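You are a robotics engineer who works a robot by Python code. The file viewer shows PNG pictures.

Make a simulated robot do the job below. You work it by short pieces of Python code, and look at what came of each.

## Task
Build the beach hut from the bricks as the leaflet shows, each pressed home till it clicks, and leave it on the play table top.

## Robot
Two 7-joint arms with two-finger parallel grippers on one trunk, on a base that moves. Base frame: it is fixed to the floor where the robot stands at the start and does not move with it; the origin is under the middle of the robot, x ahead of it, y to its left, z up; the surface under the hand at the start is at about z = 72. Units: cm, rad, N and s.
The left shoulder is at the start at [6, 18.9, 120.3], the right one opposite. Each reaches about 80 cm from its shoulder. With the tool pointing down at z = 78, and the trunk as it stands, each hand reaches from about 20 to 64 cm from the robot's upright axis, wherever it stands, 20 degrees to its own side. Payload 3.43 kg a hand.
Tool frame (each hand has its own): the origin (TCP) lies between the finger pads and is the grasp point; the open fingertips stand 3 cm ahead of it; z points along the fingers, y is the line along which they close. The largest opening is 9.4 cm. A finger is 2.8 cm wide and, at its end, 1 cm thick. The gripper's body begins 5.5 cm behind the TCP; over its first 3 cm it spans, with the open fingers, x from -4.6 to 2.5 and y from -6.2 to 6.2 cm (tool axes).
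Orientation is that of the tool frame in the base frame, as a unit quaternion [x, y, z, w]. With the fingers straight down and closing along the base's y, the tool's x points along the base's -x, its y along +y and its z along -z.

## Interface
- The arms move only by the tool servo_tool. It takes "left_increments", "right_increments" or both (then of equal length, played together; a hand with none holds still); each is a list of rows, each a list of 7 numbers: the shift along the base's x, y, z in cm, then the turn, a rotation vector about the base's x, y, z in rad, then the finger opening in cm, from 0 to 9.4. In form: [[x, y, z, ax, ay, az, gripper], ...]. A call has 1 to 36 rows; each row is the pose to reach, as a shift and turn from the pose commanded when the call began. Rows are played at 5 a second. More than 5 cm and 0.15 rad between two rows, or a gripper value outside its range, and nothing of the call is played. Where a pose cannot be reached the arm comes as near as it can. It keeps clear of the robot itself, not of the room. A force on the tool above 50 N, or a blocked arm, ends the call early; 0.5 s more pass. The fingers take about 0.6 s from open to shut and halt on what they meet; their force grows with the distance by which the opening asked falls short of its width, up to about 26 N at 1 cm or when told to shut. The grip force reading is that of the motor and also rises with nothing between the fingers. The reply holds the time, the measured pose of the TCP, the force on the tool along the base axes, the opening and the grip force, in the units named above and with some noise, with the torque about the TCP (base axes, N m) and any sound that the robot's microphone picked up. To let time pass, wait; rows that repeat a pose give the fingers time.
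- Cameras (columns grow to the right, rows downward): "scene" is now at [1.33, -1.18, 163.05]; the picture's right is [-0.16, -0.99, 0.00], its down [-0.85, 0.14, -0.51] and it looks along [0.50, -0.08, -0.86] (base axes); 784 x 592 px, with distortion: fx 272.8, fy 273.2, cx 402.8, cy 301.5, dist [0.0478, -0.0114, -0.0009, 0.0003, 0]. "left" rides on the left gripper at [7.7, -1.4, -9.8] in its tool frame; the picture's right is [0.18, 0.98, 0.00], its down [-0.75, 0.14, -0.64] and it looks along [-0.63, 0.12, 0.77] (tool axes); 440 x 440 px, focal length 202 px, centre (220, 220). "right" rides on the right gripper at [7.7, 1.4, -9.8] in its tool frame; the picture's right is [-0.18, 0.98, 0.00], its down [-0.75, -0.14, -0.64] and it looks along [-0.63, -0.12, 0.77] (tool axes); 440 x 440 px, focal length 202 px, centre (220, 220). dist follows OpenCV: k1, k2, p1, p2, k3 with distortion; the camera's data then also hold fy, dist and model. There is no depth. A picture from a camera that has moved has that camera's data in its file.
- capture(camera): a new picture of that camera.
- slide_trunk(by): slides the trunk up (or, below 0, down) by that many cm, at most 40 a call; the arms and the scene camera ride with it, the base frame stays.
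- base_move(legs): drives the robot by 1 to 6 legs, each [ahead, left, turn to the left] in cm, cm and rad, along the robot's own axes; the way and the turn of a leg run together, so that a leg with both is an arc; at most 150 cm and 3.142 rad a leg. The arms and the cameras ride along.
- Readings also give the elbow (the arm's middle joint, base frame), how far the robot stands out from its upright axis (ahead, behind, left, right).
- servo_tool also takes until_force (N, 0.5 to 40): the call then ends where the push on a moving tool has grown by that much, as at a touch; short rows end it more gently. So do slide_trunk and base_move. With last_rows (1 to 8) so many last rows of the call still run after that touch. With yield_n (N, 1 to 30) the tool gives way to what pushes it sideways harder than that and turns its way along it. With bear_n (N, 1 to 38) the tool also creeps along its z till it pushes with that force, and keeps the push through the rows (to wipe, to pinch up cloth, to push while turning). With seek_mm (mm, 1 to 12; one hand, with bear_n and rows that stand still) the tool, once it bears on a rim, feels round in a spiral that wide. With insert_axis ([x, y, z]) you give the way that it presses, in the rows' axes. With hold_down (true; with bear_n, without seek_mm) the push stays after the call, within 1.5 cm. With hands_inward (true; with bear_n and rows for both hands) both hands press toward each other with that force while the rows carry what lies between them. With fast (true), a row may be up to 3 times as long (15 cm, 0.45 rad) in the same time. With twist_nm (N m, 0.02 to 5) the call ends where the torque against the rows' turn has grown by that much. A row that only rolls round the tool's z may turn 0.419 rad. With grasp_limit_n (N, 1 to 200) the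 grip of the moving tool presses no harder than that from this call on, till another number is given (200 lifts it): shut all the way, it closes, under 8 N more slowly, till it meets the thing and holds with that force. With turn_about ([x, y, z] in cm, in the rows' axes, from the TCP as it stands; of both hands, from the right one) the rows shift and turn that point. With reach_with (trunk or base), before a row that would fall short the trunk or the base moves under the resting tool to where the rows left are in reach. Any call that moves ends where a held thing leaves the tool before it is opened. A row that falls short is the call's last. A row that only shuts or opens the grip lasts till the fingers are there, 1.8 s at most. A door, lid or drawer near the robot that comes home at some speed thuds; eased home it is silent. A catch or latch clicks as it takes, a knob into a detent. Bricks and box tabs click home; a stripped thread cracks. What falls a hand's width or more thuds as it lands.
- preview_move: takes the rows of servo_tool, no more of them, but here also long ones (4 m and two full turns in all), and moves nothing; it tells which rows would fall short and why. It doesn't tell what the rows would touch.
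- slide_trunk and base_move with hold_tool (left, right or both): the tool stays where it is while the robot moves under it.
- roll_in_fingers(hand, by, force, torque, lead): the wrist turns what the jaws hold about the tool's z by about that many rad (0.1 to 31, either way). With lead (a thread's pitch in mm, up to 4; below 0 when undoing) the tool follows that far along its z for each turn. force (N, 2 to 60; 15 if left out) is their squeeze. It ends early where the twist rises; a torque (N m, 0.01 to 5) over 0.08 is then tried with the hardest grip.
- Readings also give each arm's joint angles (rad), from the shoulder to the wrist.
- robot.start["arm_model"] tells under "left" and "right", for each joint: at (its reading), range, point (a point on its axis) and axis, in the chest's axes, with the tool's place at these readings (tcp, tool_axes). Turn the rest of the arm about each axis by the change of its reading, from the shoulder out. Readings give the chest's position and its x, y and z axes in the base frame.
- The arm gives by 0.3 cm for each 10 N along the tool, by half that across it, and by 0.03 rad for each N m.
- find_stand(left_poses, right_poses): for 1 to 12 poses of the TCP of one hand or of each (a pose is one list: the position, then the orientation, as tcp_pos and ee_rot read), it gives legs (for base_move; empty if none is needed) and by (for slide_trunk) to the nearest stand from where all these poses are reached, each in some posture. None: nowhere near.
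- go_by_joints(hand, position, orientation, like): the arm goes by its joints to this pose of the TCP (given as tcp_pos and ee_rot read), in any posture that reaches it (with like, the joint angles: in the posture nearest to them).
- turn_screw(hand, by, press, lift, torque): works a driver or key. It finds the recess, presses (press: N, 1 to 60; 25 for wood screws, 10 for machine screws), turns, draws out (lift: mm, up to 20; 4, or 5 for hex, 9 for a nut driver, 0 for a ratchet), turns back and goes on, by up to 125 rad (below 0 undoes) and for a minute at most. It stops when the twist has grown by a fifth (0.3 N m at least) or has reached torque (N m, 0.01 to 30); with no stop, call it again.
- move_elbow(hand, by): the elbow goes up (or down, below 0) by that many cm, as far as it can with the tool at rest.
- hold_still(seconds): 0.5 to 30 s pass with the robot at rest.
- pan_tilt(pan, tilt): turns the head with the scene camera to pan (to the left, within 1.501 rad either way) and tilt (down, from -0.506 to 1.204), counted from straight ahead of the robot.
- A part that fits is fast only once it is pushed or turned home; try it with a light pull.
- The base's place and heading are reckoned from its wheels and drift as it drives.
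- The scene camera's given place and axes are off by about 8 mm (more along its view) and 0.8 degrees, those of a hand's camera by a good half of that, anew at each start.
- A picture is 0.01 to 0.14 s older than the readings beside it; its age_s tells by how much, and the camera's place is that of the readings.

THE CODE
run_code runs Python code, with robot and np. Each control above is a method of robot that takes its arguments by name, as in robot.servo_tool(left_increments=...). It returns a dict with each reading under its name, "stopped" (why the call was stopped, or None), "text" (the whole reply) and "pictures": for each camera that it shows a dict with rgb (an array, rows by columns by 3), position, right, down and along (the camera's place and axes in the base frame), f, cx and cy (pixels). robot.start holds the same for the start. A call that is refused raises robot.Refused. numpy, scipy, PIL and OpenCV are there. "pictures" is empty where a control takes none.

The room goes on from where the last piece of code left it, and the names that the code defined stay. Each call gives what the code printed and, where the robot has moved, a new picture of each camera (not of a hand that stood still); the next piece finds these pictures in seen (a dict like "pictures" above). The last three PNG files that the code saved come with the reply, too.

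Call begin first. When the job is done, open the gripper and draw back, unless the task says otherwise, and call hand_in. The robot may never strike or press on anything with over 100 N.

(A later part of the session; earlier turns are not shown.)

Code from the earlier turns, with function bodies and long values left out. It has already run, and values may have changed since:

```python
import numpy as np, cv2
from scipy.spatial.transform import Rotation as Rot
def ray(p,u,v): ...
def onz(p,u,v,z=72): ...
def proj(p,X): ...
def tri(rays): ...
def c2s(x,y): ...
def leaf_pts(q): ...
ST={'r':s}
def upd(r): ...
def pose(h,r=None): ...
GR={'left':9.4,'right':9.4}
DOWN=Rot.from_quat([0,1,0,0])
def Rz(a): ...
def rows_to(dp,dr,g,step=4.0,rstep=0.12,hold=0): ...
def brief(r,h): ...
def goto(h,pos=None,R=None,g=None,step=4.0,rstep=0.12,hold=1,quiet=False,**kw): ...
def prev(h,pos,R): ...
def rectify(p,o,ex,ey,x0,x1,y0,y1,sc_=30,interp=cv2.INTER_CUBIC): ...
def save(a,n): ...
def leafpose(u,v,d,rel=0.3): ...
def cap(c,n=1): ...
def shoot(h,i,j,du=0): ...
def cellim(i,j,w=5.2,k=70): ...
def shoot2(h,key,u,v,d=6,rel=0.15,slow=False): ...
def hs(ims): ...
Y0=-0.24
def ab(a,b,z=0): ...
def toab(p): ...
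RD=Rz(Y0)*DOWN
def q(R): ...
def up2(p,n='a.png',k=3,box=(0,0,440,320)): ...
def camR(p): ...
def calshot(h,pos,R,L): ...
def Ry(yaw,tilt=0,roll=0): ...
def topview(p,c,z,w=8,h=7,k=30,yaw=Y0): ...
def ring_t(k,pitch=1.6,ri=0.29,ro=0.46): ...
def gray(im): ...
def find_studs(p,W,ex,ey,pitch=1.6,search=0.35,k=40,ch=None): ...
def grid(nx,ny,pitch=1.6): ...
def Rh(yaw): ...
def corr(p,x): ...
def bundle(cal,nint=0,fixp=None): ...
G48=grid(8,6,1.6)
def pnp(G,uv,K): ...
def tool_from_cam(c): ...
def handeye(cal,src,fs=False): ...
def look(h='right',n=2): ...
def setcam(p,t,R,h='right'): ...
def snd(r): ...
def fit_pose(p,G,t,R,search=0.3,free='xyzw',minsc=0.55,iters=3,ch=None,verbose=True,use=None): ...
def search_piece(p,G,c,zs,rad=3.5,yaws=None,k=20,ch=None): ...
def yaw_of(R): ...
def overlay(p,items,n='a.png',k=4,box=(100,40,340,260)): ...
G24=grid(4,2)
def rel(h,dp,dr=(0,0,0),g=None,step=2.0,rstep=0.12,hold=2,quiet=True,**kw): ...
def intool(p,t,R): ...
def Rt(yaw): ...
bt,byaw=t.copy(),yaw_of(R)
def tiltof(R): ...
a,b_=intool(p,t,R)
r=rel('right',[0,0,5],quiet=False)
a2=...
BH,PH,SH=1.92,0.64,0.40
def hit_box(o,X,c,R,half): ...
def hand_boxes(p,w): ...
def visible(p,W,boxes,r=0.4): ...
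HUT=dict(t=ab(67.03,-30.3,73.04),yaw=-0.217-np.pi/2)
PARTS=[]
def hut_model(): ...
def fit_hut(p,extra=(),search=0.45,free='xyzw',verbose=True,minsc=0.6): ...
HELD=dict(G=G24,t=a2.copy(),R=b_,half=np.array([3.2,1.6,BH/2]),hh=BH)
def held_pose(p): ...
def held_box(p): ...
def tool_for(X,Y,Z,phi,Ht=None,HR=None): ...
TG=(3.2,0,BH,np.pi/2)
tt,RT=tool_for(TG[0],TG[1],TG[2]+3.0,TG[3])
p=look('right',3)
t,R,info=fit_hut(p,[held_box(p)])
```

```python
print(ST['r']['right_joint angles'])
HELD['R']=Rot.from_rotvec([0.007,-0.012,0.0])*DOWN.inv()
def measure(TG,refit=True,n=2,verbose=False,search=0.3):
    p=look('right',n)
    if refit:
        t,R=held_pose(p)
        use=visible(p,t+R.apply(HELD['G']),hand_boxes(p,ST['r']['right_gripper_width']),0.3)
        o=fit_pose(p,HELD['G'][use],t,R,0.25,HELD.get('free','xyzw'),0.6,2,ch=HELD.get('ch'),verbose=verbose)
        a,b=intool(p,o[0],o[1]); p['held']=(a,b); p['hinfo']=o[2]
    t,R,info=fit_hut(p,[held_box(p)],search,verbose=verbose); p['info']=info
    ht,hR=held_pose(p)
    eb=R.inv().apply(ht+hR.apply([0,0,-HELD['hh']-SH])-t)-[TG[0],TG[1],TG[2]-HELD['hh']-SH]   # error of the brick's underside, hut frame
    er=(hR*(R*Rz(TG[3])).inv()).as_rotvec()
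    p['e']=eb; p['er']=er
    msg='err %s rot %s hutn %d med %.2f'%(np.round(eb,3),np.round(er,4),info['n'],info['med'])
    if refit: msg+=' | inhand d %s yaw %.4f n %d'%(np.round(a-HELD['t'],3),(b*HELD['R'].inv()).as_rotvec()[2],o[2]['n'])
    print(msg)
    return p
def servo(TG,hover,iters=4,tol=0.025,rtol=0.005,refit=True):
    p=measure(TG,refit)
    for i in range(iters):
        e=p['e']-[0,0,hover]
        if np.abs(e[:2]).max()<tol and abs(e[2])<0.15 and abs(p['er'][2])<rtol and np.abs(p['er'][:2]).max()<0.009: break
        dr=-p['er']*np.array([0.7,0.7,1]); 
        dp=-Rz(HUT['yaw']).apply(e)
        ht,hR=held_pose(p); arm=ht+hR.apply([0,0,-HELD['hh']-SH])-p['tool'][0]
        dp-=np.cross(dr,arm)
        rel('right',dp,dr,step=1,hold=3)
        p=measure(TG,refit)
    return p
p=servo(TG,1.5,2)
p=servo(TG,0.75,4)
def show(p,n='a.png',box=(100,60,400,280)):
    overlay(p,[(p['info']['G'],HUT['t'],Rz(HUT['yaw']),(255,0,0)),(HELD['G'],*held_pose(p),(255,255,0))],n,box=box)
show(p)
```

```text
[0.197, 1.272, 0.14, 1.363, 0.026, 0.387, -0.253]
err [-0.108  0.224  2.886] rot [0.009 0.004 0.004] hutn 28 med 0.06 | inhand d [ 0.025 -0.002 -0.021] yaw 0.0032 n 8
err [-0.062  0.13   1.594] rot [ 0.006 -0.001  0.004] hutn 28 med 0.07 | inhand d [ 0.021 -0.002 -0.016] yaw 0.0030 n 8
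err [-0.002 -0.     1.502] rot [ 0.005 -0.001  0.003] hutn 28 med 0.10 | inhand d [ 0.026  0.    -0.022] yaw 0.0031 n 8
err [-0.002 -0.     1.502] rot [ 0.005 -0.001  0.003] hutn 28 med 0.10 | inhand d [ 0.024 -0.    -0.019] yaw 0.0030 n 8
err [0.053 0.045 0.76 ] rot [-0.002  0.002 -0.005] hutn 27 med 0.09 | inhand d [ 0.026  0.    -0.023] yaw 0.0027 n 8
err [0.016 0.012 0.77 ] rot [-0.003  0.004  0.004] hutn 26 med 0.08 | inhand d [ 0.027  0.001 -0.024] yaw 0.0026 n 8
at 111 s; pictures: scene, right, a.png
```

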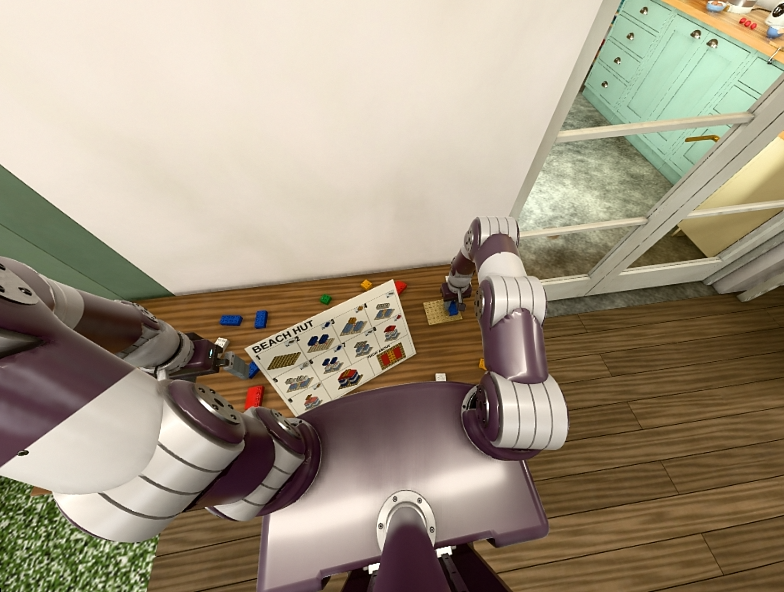

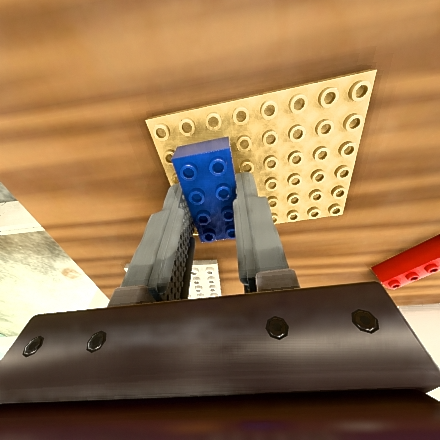

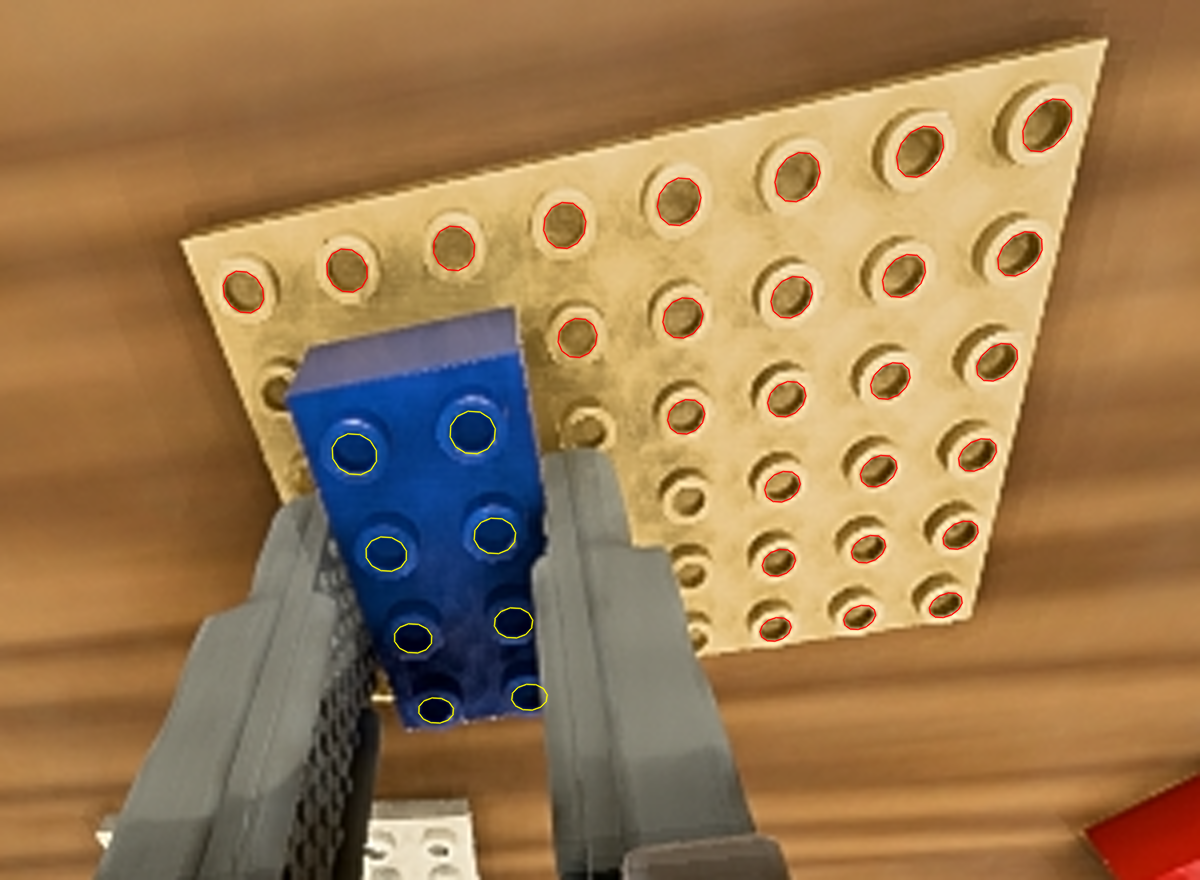

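```python
def FT(r): return 'F %s T %s'%(r['right_ft_force'],r['right_torque'])
def sn(r): return [l for l in snd(r) if 'joints allow' not in l]
for dz in [0.3,0.15,0.15,0.15,0.15]:
    e=Rz(HUT['yaw']).apply(p['e']*[1,1,0]) if p['e'][2]>0.42 else np.zeros(3)
    r=rel('right',[-e[0],-e[1],-dz],hold=3)
    print(FT(r),sn(r))
    p=measure(TG)
    if r['right_ft_force'][2]>8: break
show(p)
```

```text
F [0.4, 0.6, 0.1] T [0.0, 0.02, -0.01] []
err [-0.012 -0.028  0.534] rot [-0.002  0.004  0.003] hutn 26 med 0.08 | inhand d [ 0.032  0.002 -0.03 ] yaw 0.0030 n 8
F [0.8, 0.4, 0.2] T [-0.03, 0.0, -0.01] []
err [-0.01   0.017  0.363] rot [-0.003  0.005  0.001] hutn 26 med 0.10 | inhand d [ 0.026  0.    -0.024] yaw 0.0025 n 8
F [-0.8, -0.1, 5.7] T [-0.01, 0.02, -0.02] []
err [-0.01   0.016  0.345] rot [-0.003  0.003  0.001] hutn 26 med 0.10 | inhand d [ 0.03   0.002 -0.029] yaw 0.0024 n 8
F [-1.2, 0.0, 7.0] T [-0.03, 0.05, 0.01] []
err [-0.009  0.016  0.33 ] rot [-0.003  0.004  0.001] hutn 26 med 0.07 | inhand d [ 0.028  0.001 -0.027] yaw 0.0022 n 8
F [-1.6, -0.4, 9.4] T [-0.05, 0.06, 0.01] []
err [-0.011  0.018  0.319] rot [-0.004  0.004  0.001] hutn 26 med 0.08 | inhand d [ 0.03   0.002 -0.029] yaw 0.0022 n 8
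at 116 s; pictures: scene, right, a.png
```

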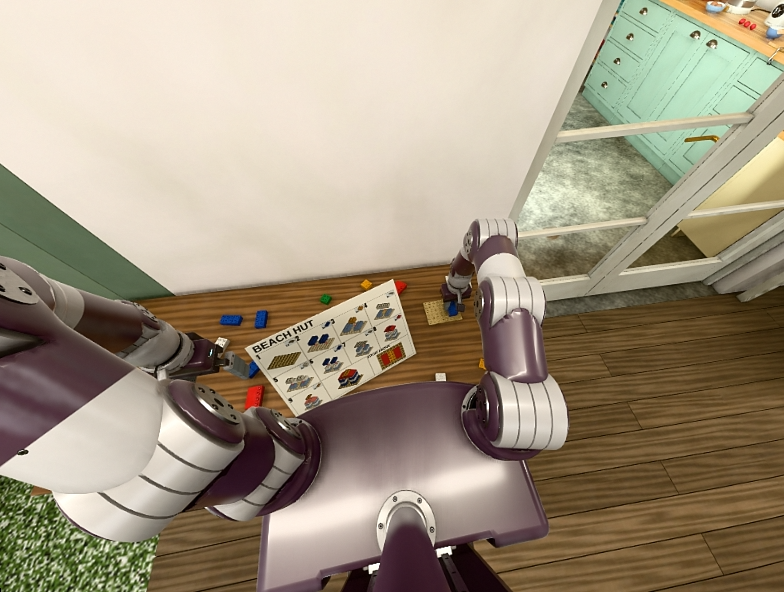

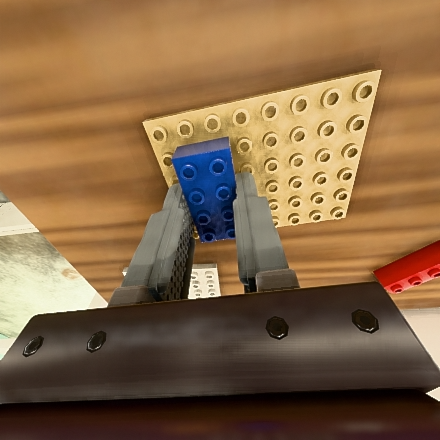

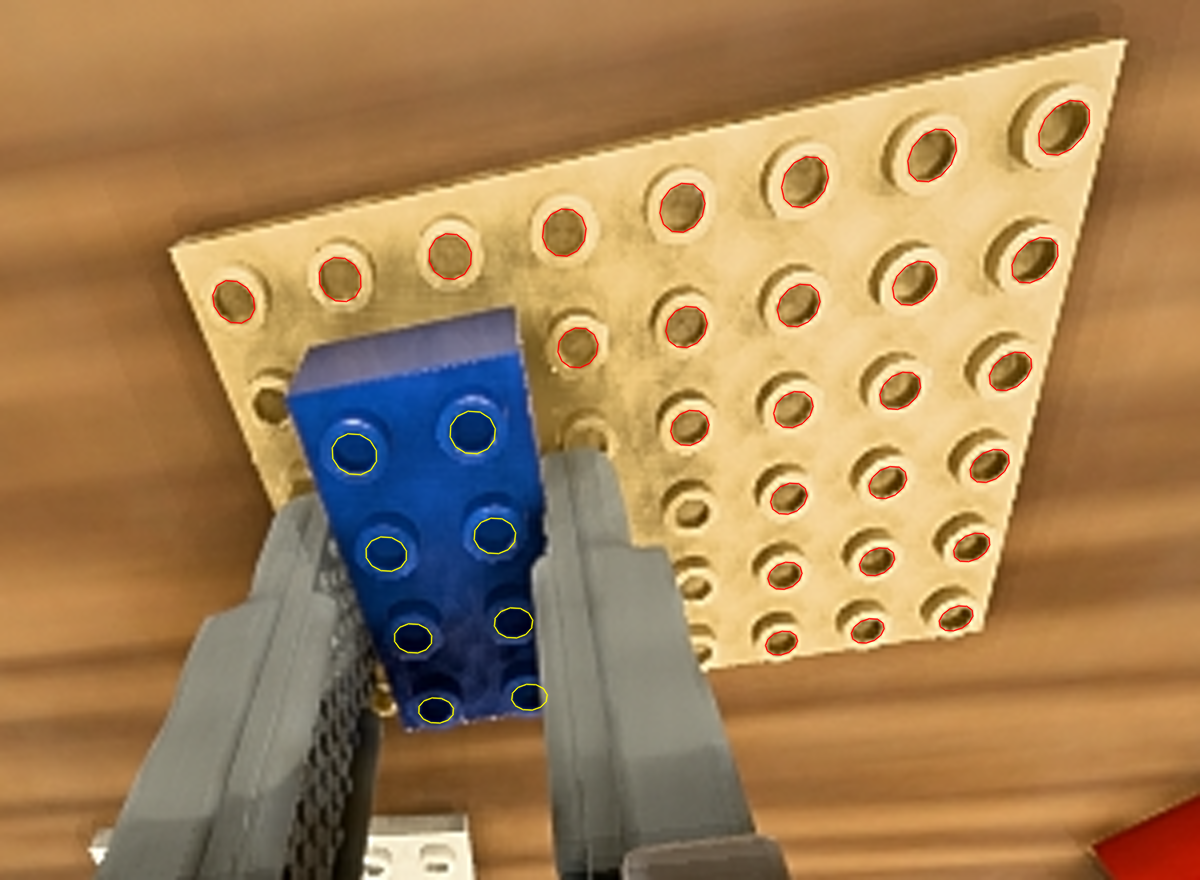

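```python
for k in range(8):
    r=rel('right',[0,0,-0.15],hold=3)
    print(FT(r),sn(r))
    p=measure(TG)
    if r['right_ft_force'][2]>28 or any('click' in l for l in snd(r)): break
show(p)
```

```text
F [-2.0, -0.9, 14.5] T [0.02, 0.1, 0.02] []
err [-0.011  0.019  0.311] rot [-0.005  0.003  0.001] hutn 26 med 0.07 | inhand d [ 0.03   0.002 -0.029] yaw 0.0021 n 8
F [-2.7, -0.9, 16.9] T [0.04, 0.19, 0.04] []
err [-0.011  0.02   0.301] rot [-0.005  0.003  0.001] hutn 26 med 0.08 | inhand d [ 0.029  0.002 -0.028] yaw 0.0021 n 8
F [-3.4, 0.2, 19.4] T [0.0, 0.19, 0.0] []
err [-0.01   0.019  0.29 ] rot [-0.006  0.003  0.001] hutn 26 med 0.08 | inhand d [ 0.02  -0.001 -0.016] yaw 0.0022 n 8
F [-4.1, 0.0, 22.1] T [0.0, 0.22, 0.01] []
err [-0.01   0.019  0.254] rot [-0.006  0.004  0.001] hutn 26 med 0.07 | inhand d [ 0.02  -0.002 -0.017] yaw 0.0024 n 8
F [-4.1, 0.3, 21.0] T [0.05, 0.2, 0.02] ['heard: click']
err [-0.005  0.02   0.001] rot [-0.004  0.004  0.001] hutn 26 med 0.09 | inhand d [ 0.032 -0.003 -0.039] yaw 0.0028 n 8
at 120 s; pictures: scene, right, a.png
```

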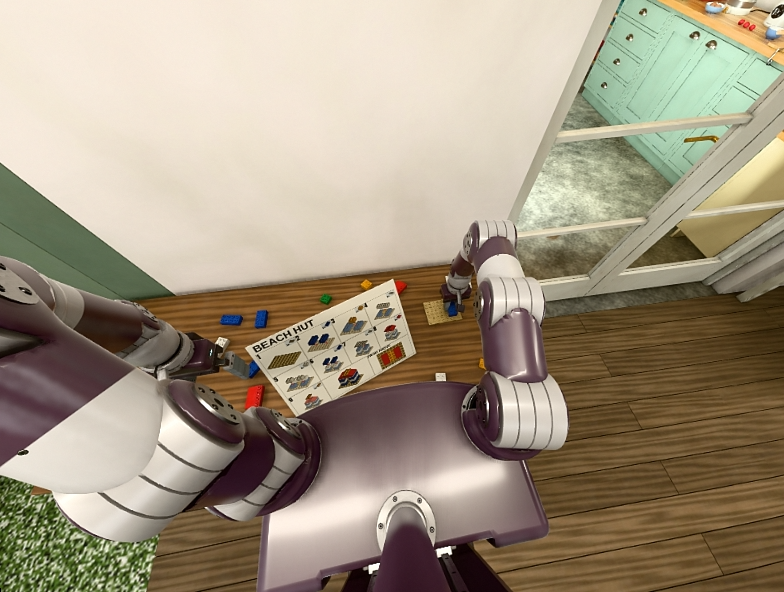

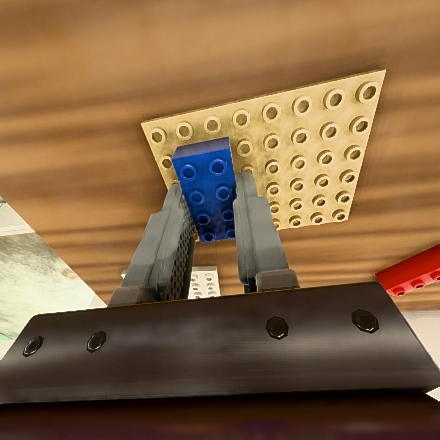

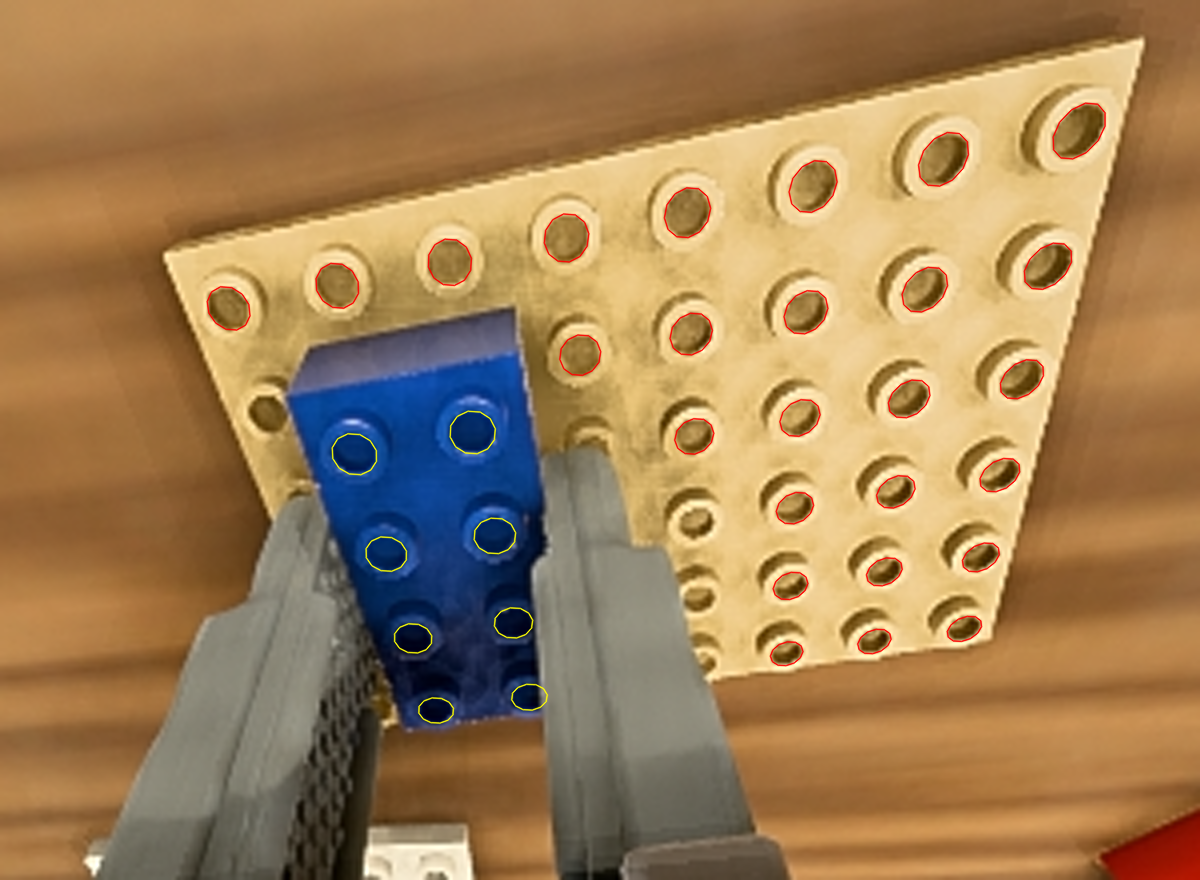

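```python
def unload(target=2.5):
    for k in range(8):
        f=ST['r']['right_ft_force'][2]
        if f<target+1.5: break
        r=rel('right',[0,0,min(0.6,(f-target)*0.04)],hold=2); print('  unload',FT(r),sn(r))
def release(open_by=0.9,lift=4):
    unload()
    w=ST['r']['right_gripper_width']
    r=rel('right',[0,0,0],g=min(9.4,w+open_by),hold=3); print('  open',r['right_gripper_width'],FT(r),sn(r))
    r=rel('right',[0,0,lift],step=1.0,hold=2); print('  lift',FT(r),sn(r))
def check_part(p,part):
    nm,X,Y,Z,nx,ny,hh,Gs=part; R=Rz(HUT['yaw'])
    G,B=hut_model(); boxes=[(HUT['t']+R.apply(c),R,h) for c,h in B]+hand_boxes(p,ST['r']['right_gripper_width'])
    t0=HUT['t']+R.apply([X,Y,Z]); use=visible(p,t0+R.apply(Gs),boxes,0.3)
    o=fit_pose(p,Gs[use],t0,R,0.3,verbose=False)
    print('  check',nm,'off',R.inv().apply(o[0]-t0),'yaw %.4f'%(o[1]*R.inv()).as_rotvec()[2],'n',o[2]['n'],'med %.2f'%o[2]['med'])
release()
PARTS.append(('blue1',3.2,0,BH,2,4,BH,grid(2,4)))
p=look('right',2); t,R,info=fit_hut(p); print(toab(t),HUT['yaw']+np.pi/2); check_part(p,PARTS[-1])
overlay(p,[(info['G'],t,R,(255,0,0))],box=(100,40,400,260))
```

```text
unload F [-1.6, 0.0, 3.5] T [-0.11, -0.01, 0.02] []
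  open 3.95 F [0.1, 0.3, 0.2] T [-0.03, -0.01, -0.02] []
  lift F [1.1, -0.3, -0.1] T [-0.02, -0.01, 0.01] []
  fit n 41 of 41 med 0.11 max 0.59 px score 0.89
[ 66.978 -30.259  73.078] -0.2134353163869076
  check blue1 off [ 0.002  0.047 -0.06 ] yaw 0.0027 n 8 med 0.16
at 124 s; pictures: scene, right, a.png
```

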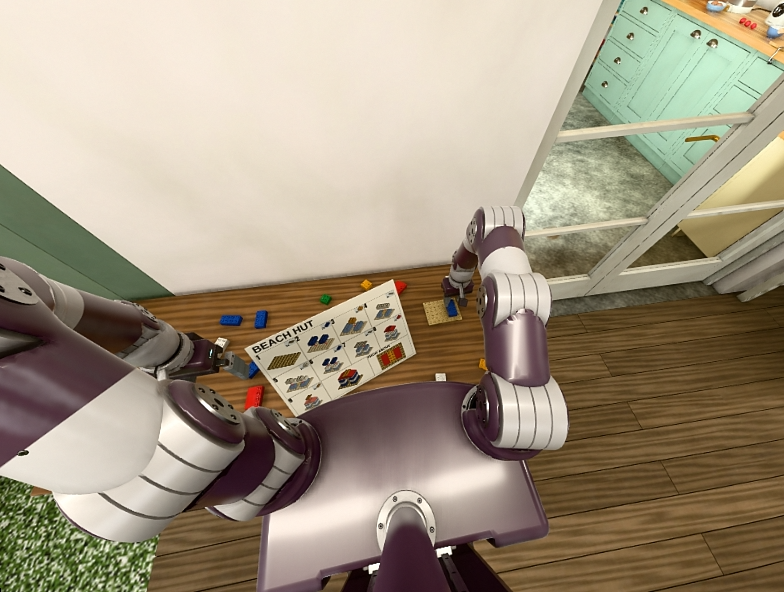

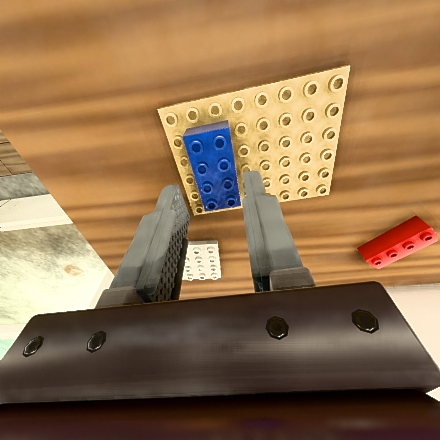

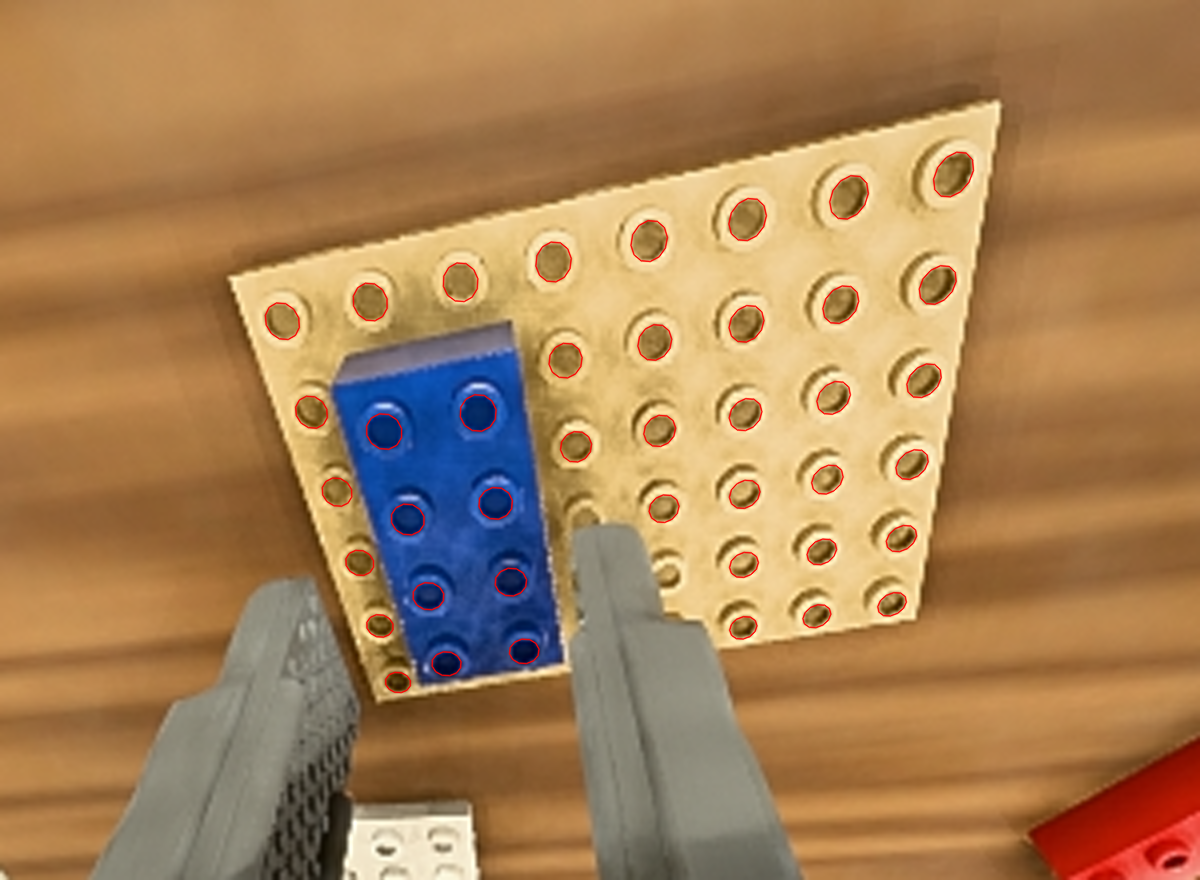

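```python
def rob():
    x,y,h=ST['r']['robot x, y, heading']; return np.array([x,y,0.]),h
def park(z=107,yaw=None):
    p0,R0=pose('right')
    c,h=rob()
    if p0[2]<z-1: goto('right',[p0[0],p0[1],min(z,p0[2]+8)],None,step=3,hold=0,quiet=True)
    tgt=c+Rz(h).apply([40,-24,z]); p0,R0=pose('right')
    mid=np.array([0.75*p0[0]+0.25*tgt[0],0.75*p0[1]+0.25*tgt[1],z-2])
    r=goto('right',mid,None,step=3.5,hold=0,quiet=True)
    if sn(r): print(sn(r))
    r=goto('right',tgt,Rt(h if yaw is None else yaw),step=3.5,quiet=True)
    print('parked',toab(pose('right')[0]),r['right_joint angles'],sn(r))
def stand(a,b):
    assert pose('right')[0][2]>104 and pose('left')[0][2]>104
    c,h=rob(); d=Rz(-h).apply(ab(a,b)-c)
    r=upd(robot.base_move(legs=[[float(d[0]),float(d[1]),0.0]]))
    print('stand',toab(rob()[0]),rob()[1],r['stopped'],sn(r)); return r
park()
r=upd(robot.pan_tilt(pan=1.2,tilt=0.7))
```

```text
parked [ 58.559 -30.083 106.95 ] [0.154, 0.347, 0.143, 2.032, 0.012, 0.623, -0.164] []
at 129 s; pictures: scene, right
```

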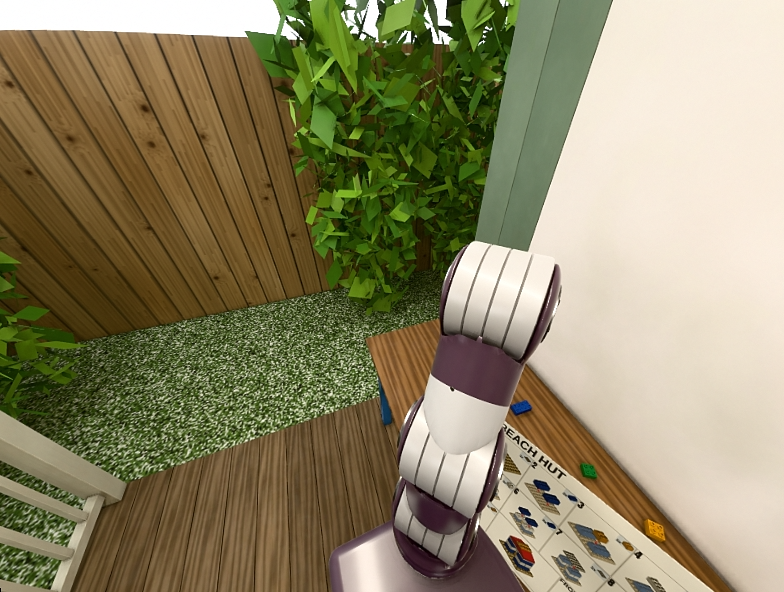

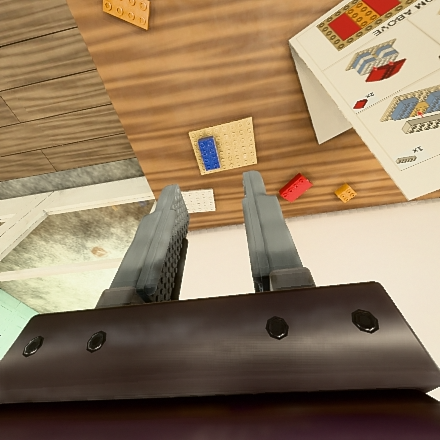

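```python
ps=seen['scene']
print('deck edge',[toab(onz(ps,u,v,0)) for u,v in [(125,482),(250,440),(378,398)]],'post',toab(onz(ps,118,500,0)))
upd(robot.pan_tilt(pan=-0.1,tilt=1.1))
stand(16,52)
goto('right',ab(60,40,100),Ry(0),g=9.4)
p=look('right',2)
save(topview(p,ab(60,42),74,w=22,h=26,k=18),'a.png')
```

```text
deck edge [array([-98.706, 103.745,   0.   ]), array([-40.574, 102.24 ,   0.   ]), array([36.192, 99.79 , -0.   ])] post [-99.143  95.602   0.   ]
stand [16.09  53.055  0.   ] -0.253 None []
right p [67.72 24.44 99.82] rv [ 0.     0.    -0.243] F [-0.4, 0.9, -0.4] T [0.02, 0.03, 0.01] w 9.39 gf 0.0 stop None
at 137 s; pictures: scene, right, left, a.png
```

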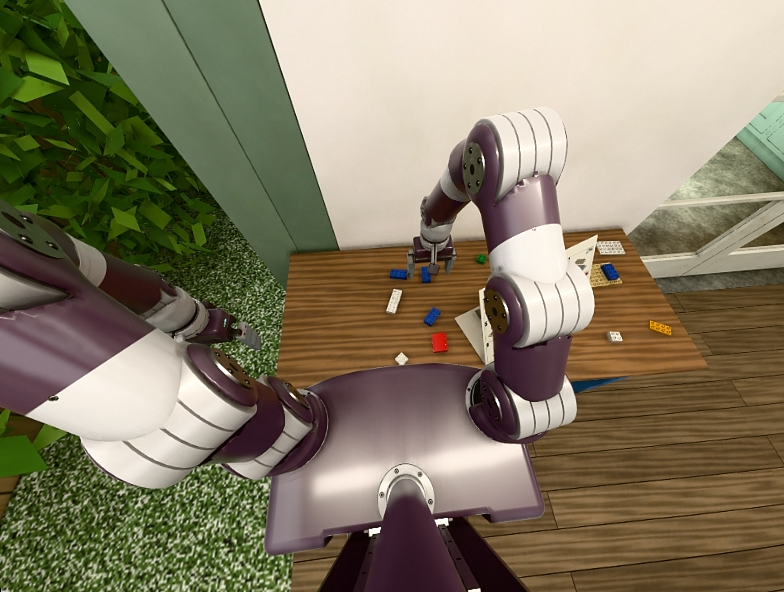

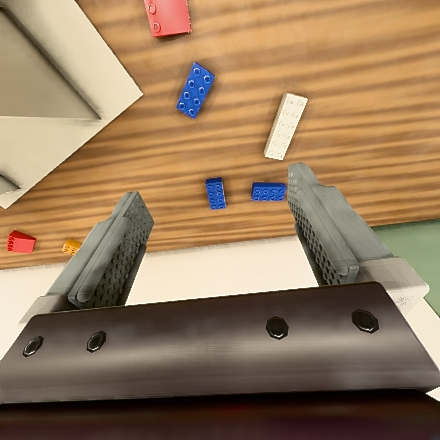

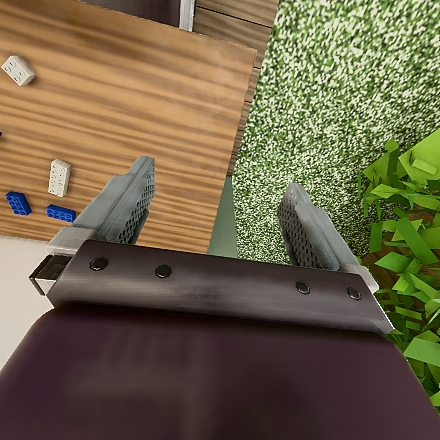

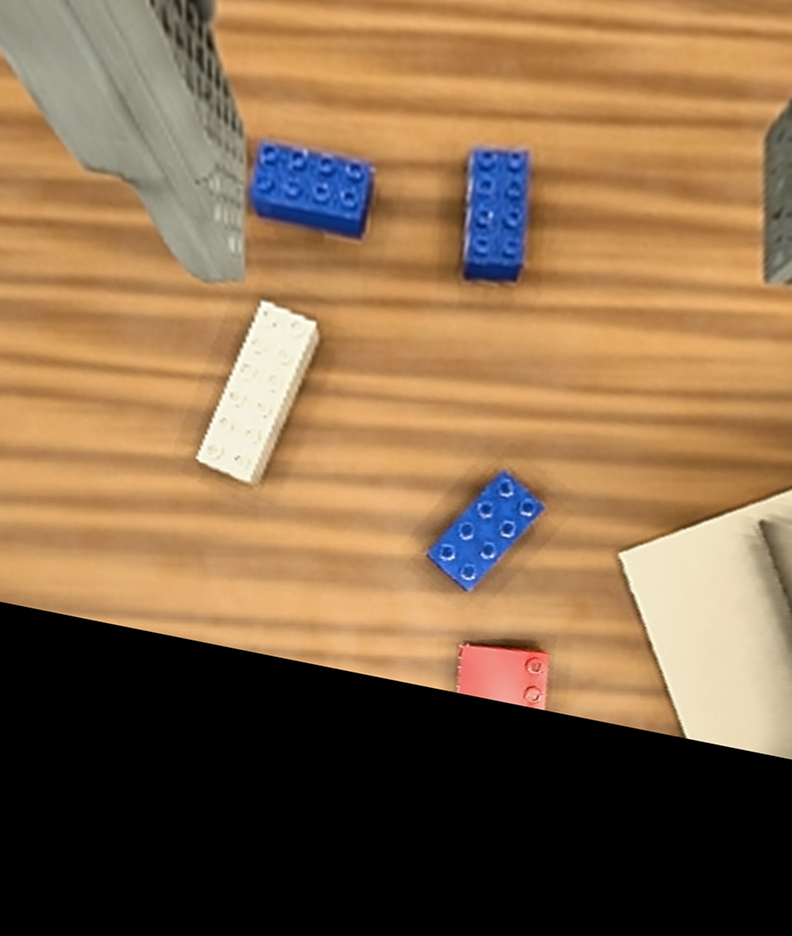

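```python
def wrap(a): return (a+np.pi)%(2*np.pi)-np.pi
PK={}
def approach(G,a,b,yaw,zs,phi=0,g=6,span=0.3,rad=2.5,ch=None,z=None):
    """yaw: piece x axis rel. to table; tool yaw = piece yaw+phi"""
    z=zs+6.2 if z is None else z
    RT=Ry(yaw+phi); p0,_=pose('right')
    tgt=ab(a,b,z)+RT.apply([-0.5,0,0])
    t=prev('right',[tgt[0],tgt[1],max(z,p0[2]-8)],RT)
    if 'every row' not in t: print(t); raise SystemExit
    r=goto('right',[tgt[0],tgt[1],max(z,p0[2]-8)],RT,g=g,step=3,hold=0,quiet=True)
    r=goto('right',tgt,RT,step=2.5,hold=2,quiet=True); print(r['right_joint angles'],sn(r),r['stopped'])
    p=look('right',3)
    bb=search_piece(p,G,ab(a,b),zs,rad,Y0+yaw+np.arange(-span,span,0.02),ch=ch)
    t,R,info=fit_pose(p,G,bb[1],Rz(bb[2]),ch=ch)
    print('search %.2f'%bb[0],'piece',toab(t),'yaw',yaw_of(R)-Y0)
    PK.update(G=G,t=t,R=R,phi=phi,ch=ch,zs=zs)
    overlay(p,[(G,t,R,(255,0,255))])
    return p
approach(G24,56.6,36.9,-0.74,74.32,g=4.6);
```

```text
[-0.086, 1.0, 0.405, 1.662, 0.066, 0.073, 0.745] [] None
  fit n 8 of 8 med 0.10 max 0.16 px score 0.83
search 0.68 piece [56.494 37.004 74.26 ] yaw -0.7386655695893626
at 140 s; pictures: scene, right, a.png
```

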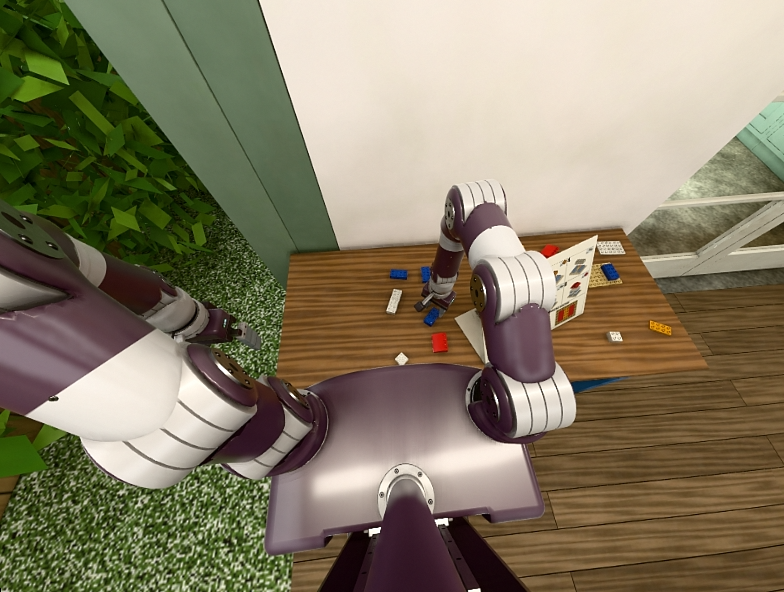

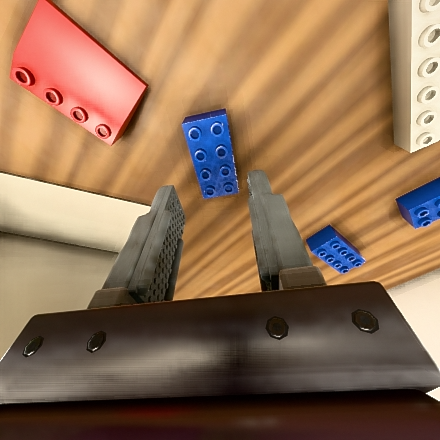

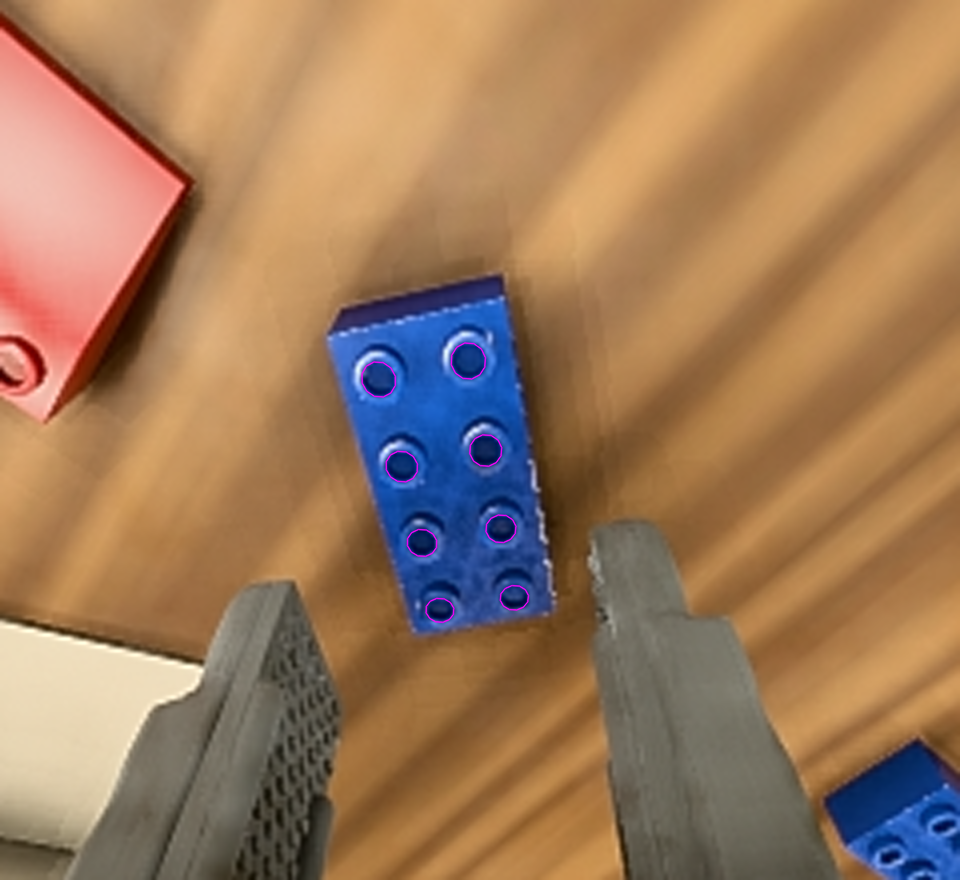

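```python
def piece_in_tool(n=2,free='xyzw',search=0.3):
    p=look('right',n)
    use=visible(p,PK['t']+PK['R'].apply(PK['G']),hand_boxes(p,ST['r']['right_gripper_width']),0.3)
    t,R,info=fit_pose(p,PK['G'][use],PK['t'],PK['R'],search,free,ch=PK['ch'],verbose=False)
    PK['t'],PK['R']=t,R; a,b=intool(p,t,R)
    print('  in tool',a,'rot',(b*Rz(PK['phi'])*DOWN).as_rotvec(),'n',info['n'],'med %.2f'%info['med'],'j6',ST['r']['right_joint angles'][5])
    return p,a,b
def align_pick(p,depth,off=(0,0)):
    """bring tool so that the piece's origin is at (off, depth) in the tool frame"""
    tt,RT=p['tool']; Rw=Rt(yaw_of(PK['R'])+PK['phi'])
    tw=PK['t']-Rw.apply([off[0],off[1],depth])
    return rel('right',tw-tt,(Rw*RT.inv()).as_rotvec(),step=1.0,hold=3)
def grab(depth,half,hh,off=(0,0),hover=3.9,lift=5):
    p,a,b=piece_in_tool()
    align_pick(p,hover,off); p,a,b=piece_in_tool()
    align_pick(p,depth+0.3,off); p,a,b=piece_in_tool()
    r=align_pick(p,depth,off); p,a,b=piece_in_tool(); print(FT(r),sn(r))
    if np.abs(a[:2]-off).max()>0.1 or abs(a[2]-depth)>0.08:
        r=align_pick(p,depth,off); p,a,b=piece_in_tool(); print(FT(r),sn(r))
    r=rel('right',[0,0,0],g=0,hold=3); print('closed',r['right_gripper_width'],r['right_grip_force'],FT(r),sn(r))
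    p,a,b=piece_in_tool()
    r=rel('right',[0,0,lift],step=1.5,hold=2); print('lifted',r['right_gripper_width'],FT(r),sn(r))
    HELD.clear(); HELD.update(G=PK['G'],t=a,R=b,half=np.array(half),hh=hh,ch=PK['ch'])
    p=look('right',3); t,R=held_pose(p)
    use=visible(p,t+R.apply(HELD['G']),hand_boxes(p,r['right_gripper_width']),0.3)
    t,R,info=fit_pose(p,HELD['G'][use],t,R,0.25,ch=PK['ch']); a2,b2=intool(p,t,R); print('in hand',a2,(b2*Rz(PK['phi'])*DOWN).as_rotvec())
    HELD['t']=(a+a2)/2; HELD['R']=Rot.from_rotvec(0.5*(b2*b.inv()).as_rotvec())*b
    overlay(p,[(HELD['G'],*held_pose(p),(255,0,255))])
r=upd(robot.move_elbow(hand='right',by=-4)); print(r['right_joint angles'],r['right_elbow'],sn(r))
grab(1.38,[3.2,1.6,BH/2],BH)
```

```text
[-0.084, 0.489, 1.47, 0.759, 0.012, 0.422, 0.801] [49.97, 23.7, 124.59] []
  in tool [ 0.752 -0.019  6.262] rot [ 0.003 -0.002 -0.001] n 8 med 0.12 j6 0.422
  in tool [ 0.021 -0.021  4.102] rot [ 0.006 -0.002 -0.001] n 8 med 0.10 j6 0.379
  in tool [-0.047  0.078  1.625] rot [-0.003  0.003 -0.002] n 8 med 0.07 j6 0.354
  in tool [ 0.018 -0.048  1.401] rot [-0.005  0.002  0.005] n 8 med 0.13 j6 0.356
F [0.7, -0.1, -0.6] T [0.04, -0.01, -0.02] []
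closed 3.05 25.5 F [0.1, 0.2, 0.3] T [0.01, -0.03, 0.03] []
  in tool [-0.008 -0.043  1.374] rot [-0.007  0.001 -0.   ] n 8 med 0.17 j6 0.358
lifted 3.05 F [0.3, -0.7, 0.6] T [-0.01, 0.0, -0.03] []
  fit n 8 of 8 med 0.17 max 0.46 px score 0.73
in hand [-0.017 -0.049  1.388] [-0.007  0.001  0.   ]
at 148 s; pictures: scene, right, a.png
```

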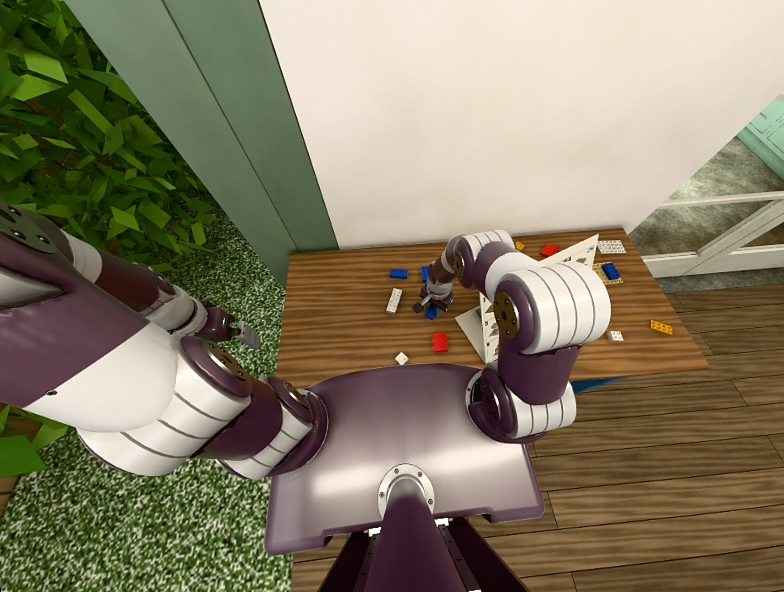

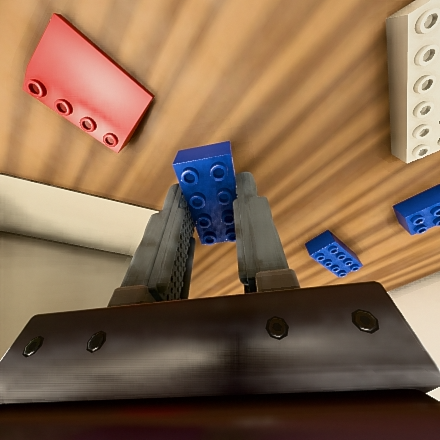

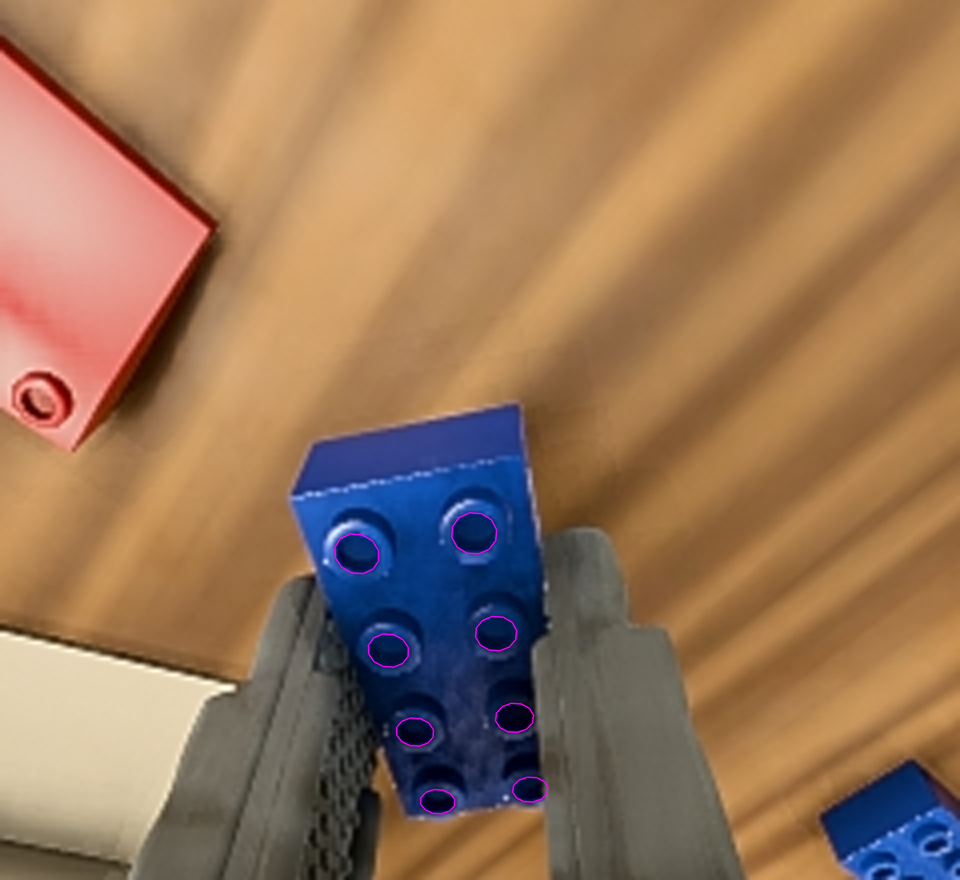

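```python
def park(via=None,z=107,yaw=None):
    p0,R0=pose('right'); c,h=rob()
    v=p0.copy() if via is None else ab(*via)
    v[2]=z-1
    if p0[2]<z-2:
        r=goto('right',v,None,step=3,hold=0,quiet=True)
        if sn(r): print(sn(r))
    assert pose('right')[0][2]>103.5
    r=goto('right',c+Rz(h).apply([42,-22,z]),Rt(h if yaw is None else yaw),step=3.5,quiet=True)
    print('parked',toab(pose('right')[0]),r['right_joint angles'],'w',r['right_gripper_width'],sn(r))
def find_hut(extra=True,rad=3):
    p=look('right',2); G,B=hut_model(); R=Rz(HUT['yaw'])
    boxes=[(HUT['t']+R.apply(c),R,h) for c,h in B]
    return p
def over_hut(TG,hover=3.0,side=(0,0)):
    tt,RT=tool_for(TG[0],TG[1],TG[2]+hover,TG[3])
    hi=tt+ab(-3,-3,0); hi[2]=100
    t=prev('right',hi,RT); assert 'every row' in t,t
    p0,_=pose('right'); hi[2]=104
    r=goto('right',hi,RT,step=3.5,hold=0,quiet=True)
    r=goto('right',tt+[0,0,5],RT,step=3,hold=2,quiet=True); print(r['right_joint angles'],sn(r))
park(via=(58,41))
stand(20,-8)
TG=(-3.2,0,BH,np.pi/2)
over_hut(TG)
p=look('right',2)
G,B=hut_model()
overlay(p,[(G,HUT['t'],Rz(HUT['yaw']),(255,0,0))],box=(60,20,360,260))
```

```text
parked [ 57.759  30.277 106.9  ] [0.089, -0.037, 0.913, 1.45, 0.009, 0.819, -0.089] w 3.05 []
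stand [20.668 -9.026  0.   ] -0.258 None []
[-0.047, 0.681, 0.969, 1.031, -0.016, 0.459, 0.016] []
at 159 s; pictures: scene, right, left, a.png
```

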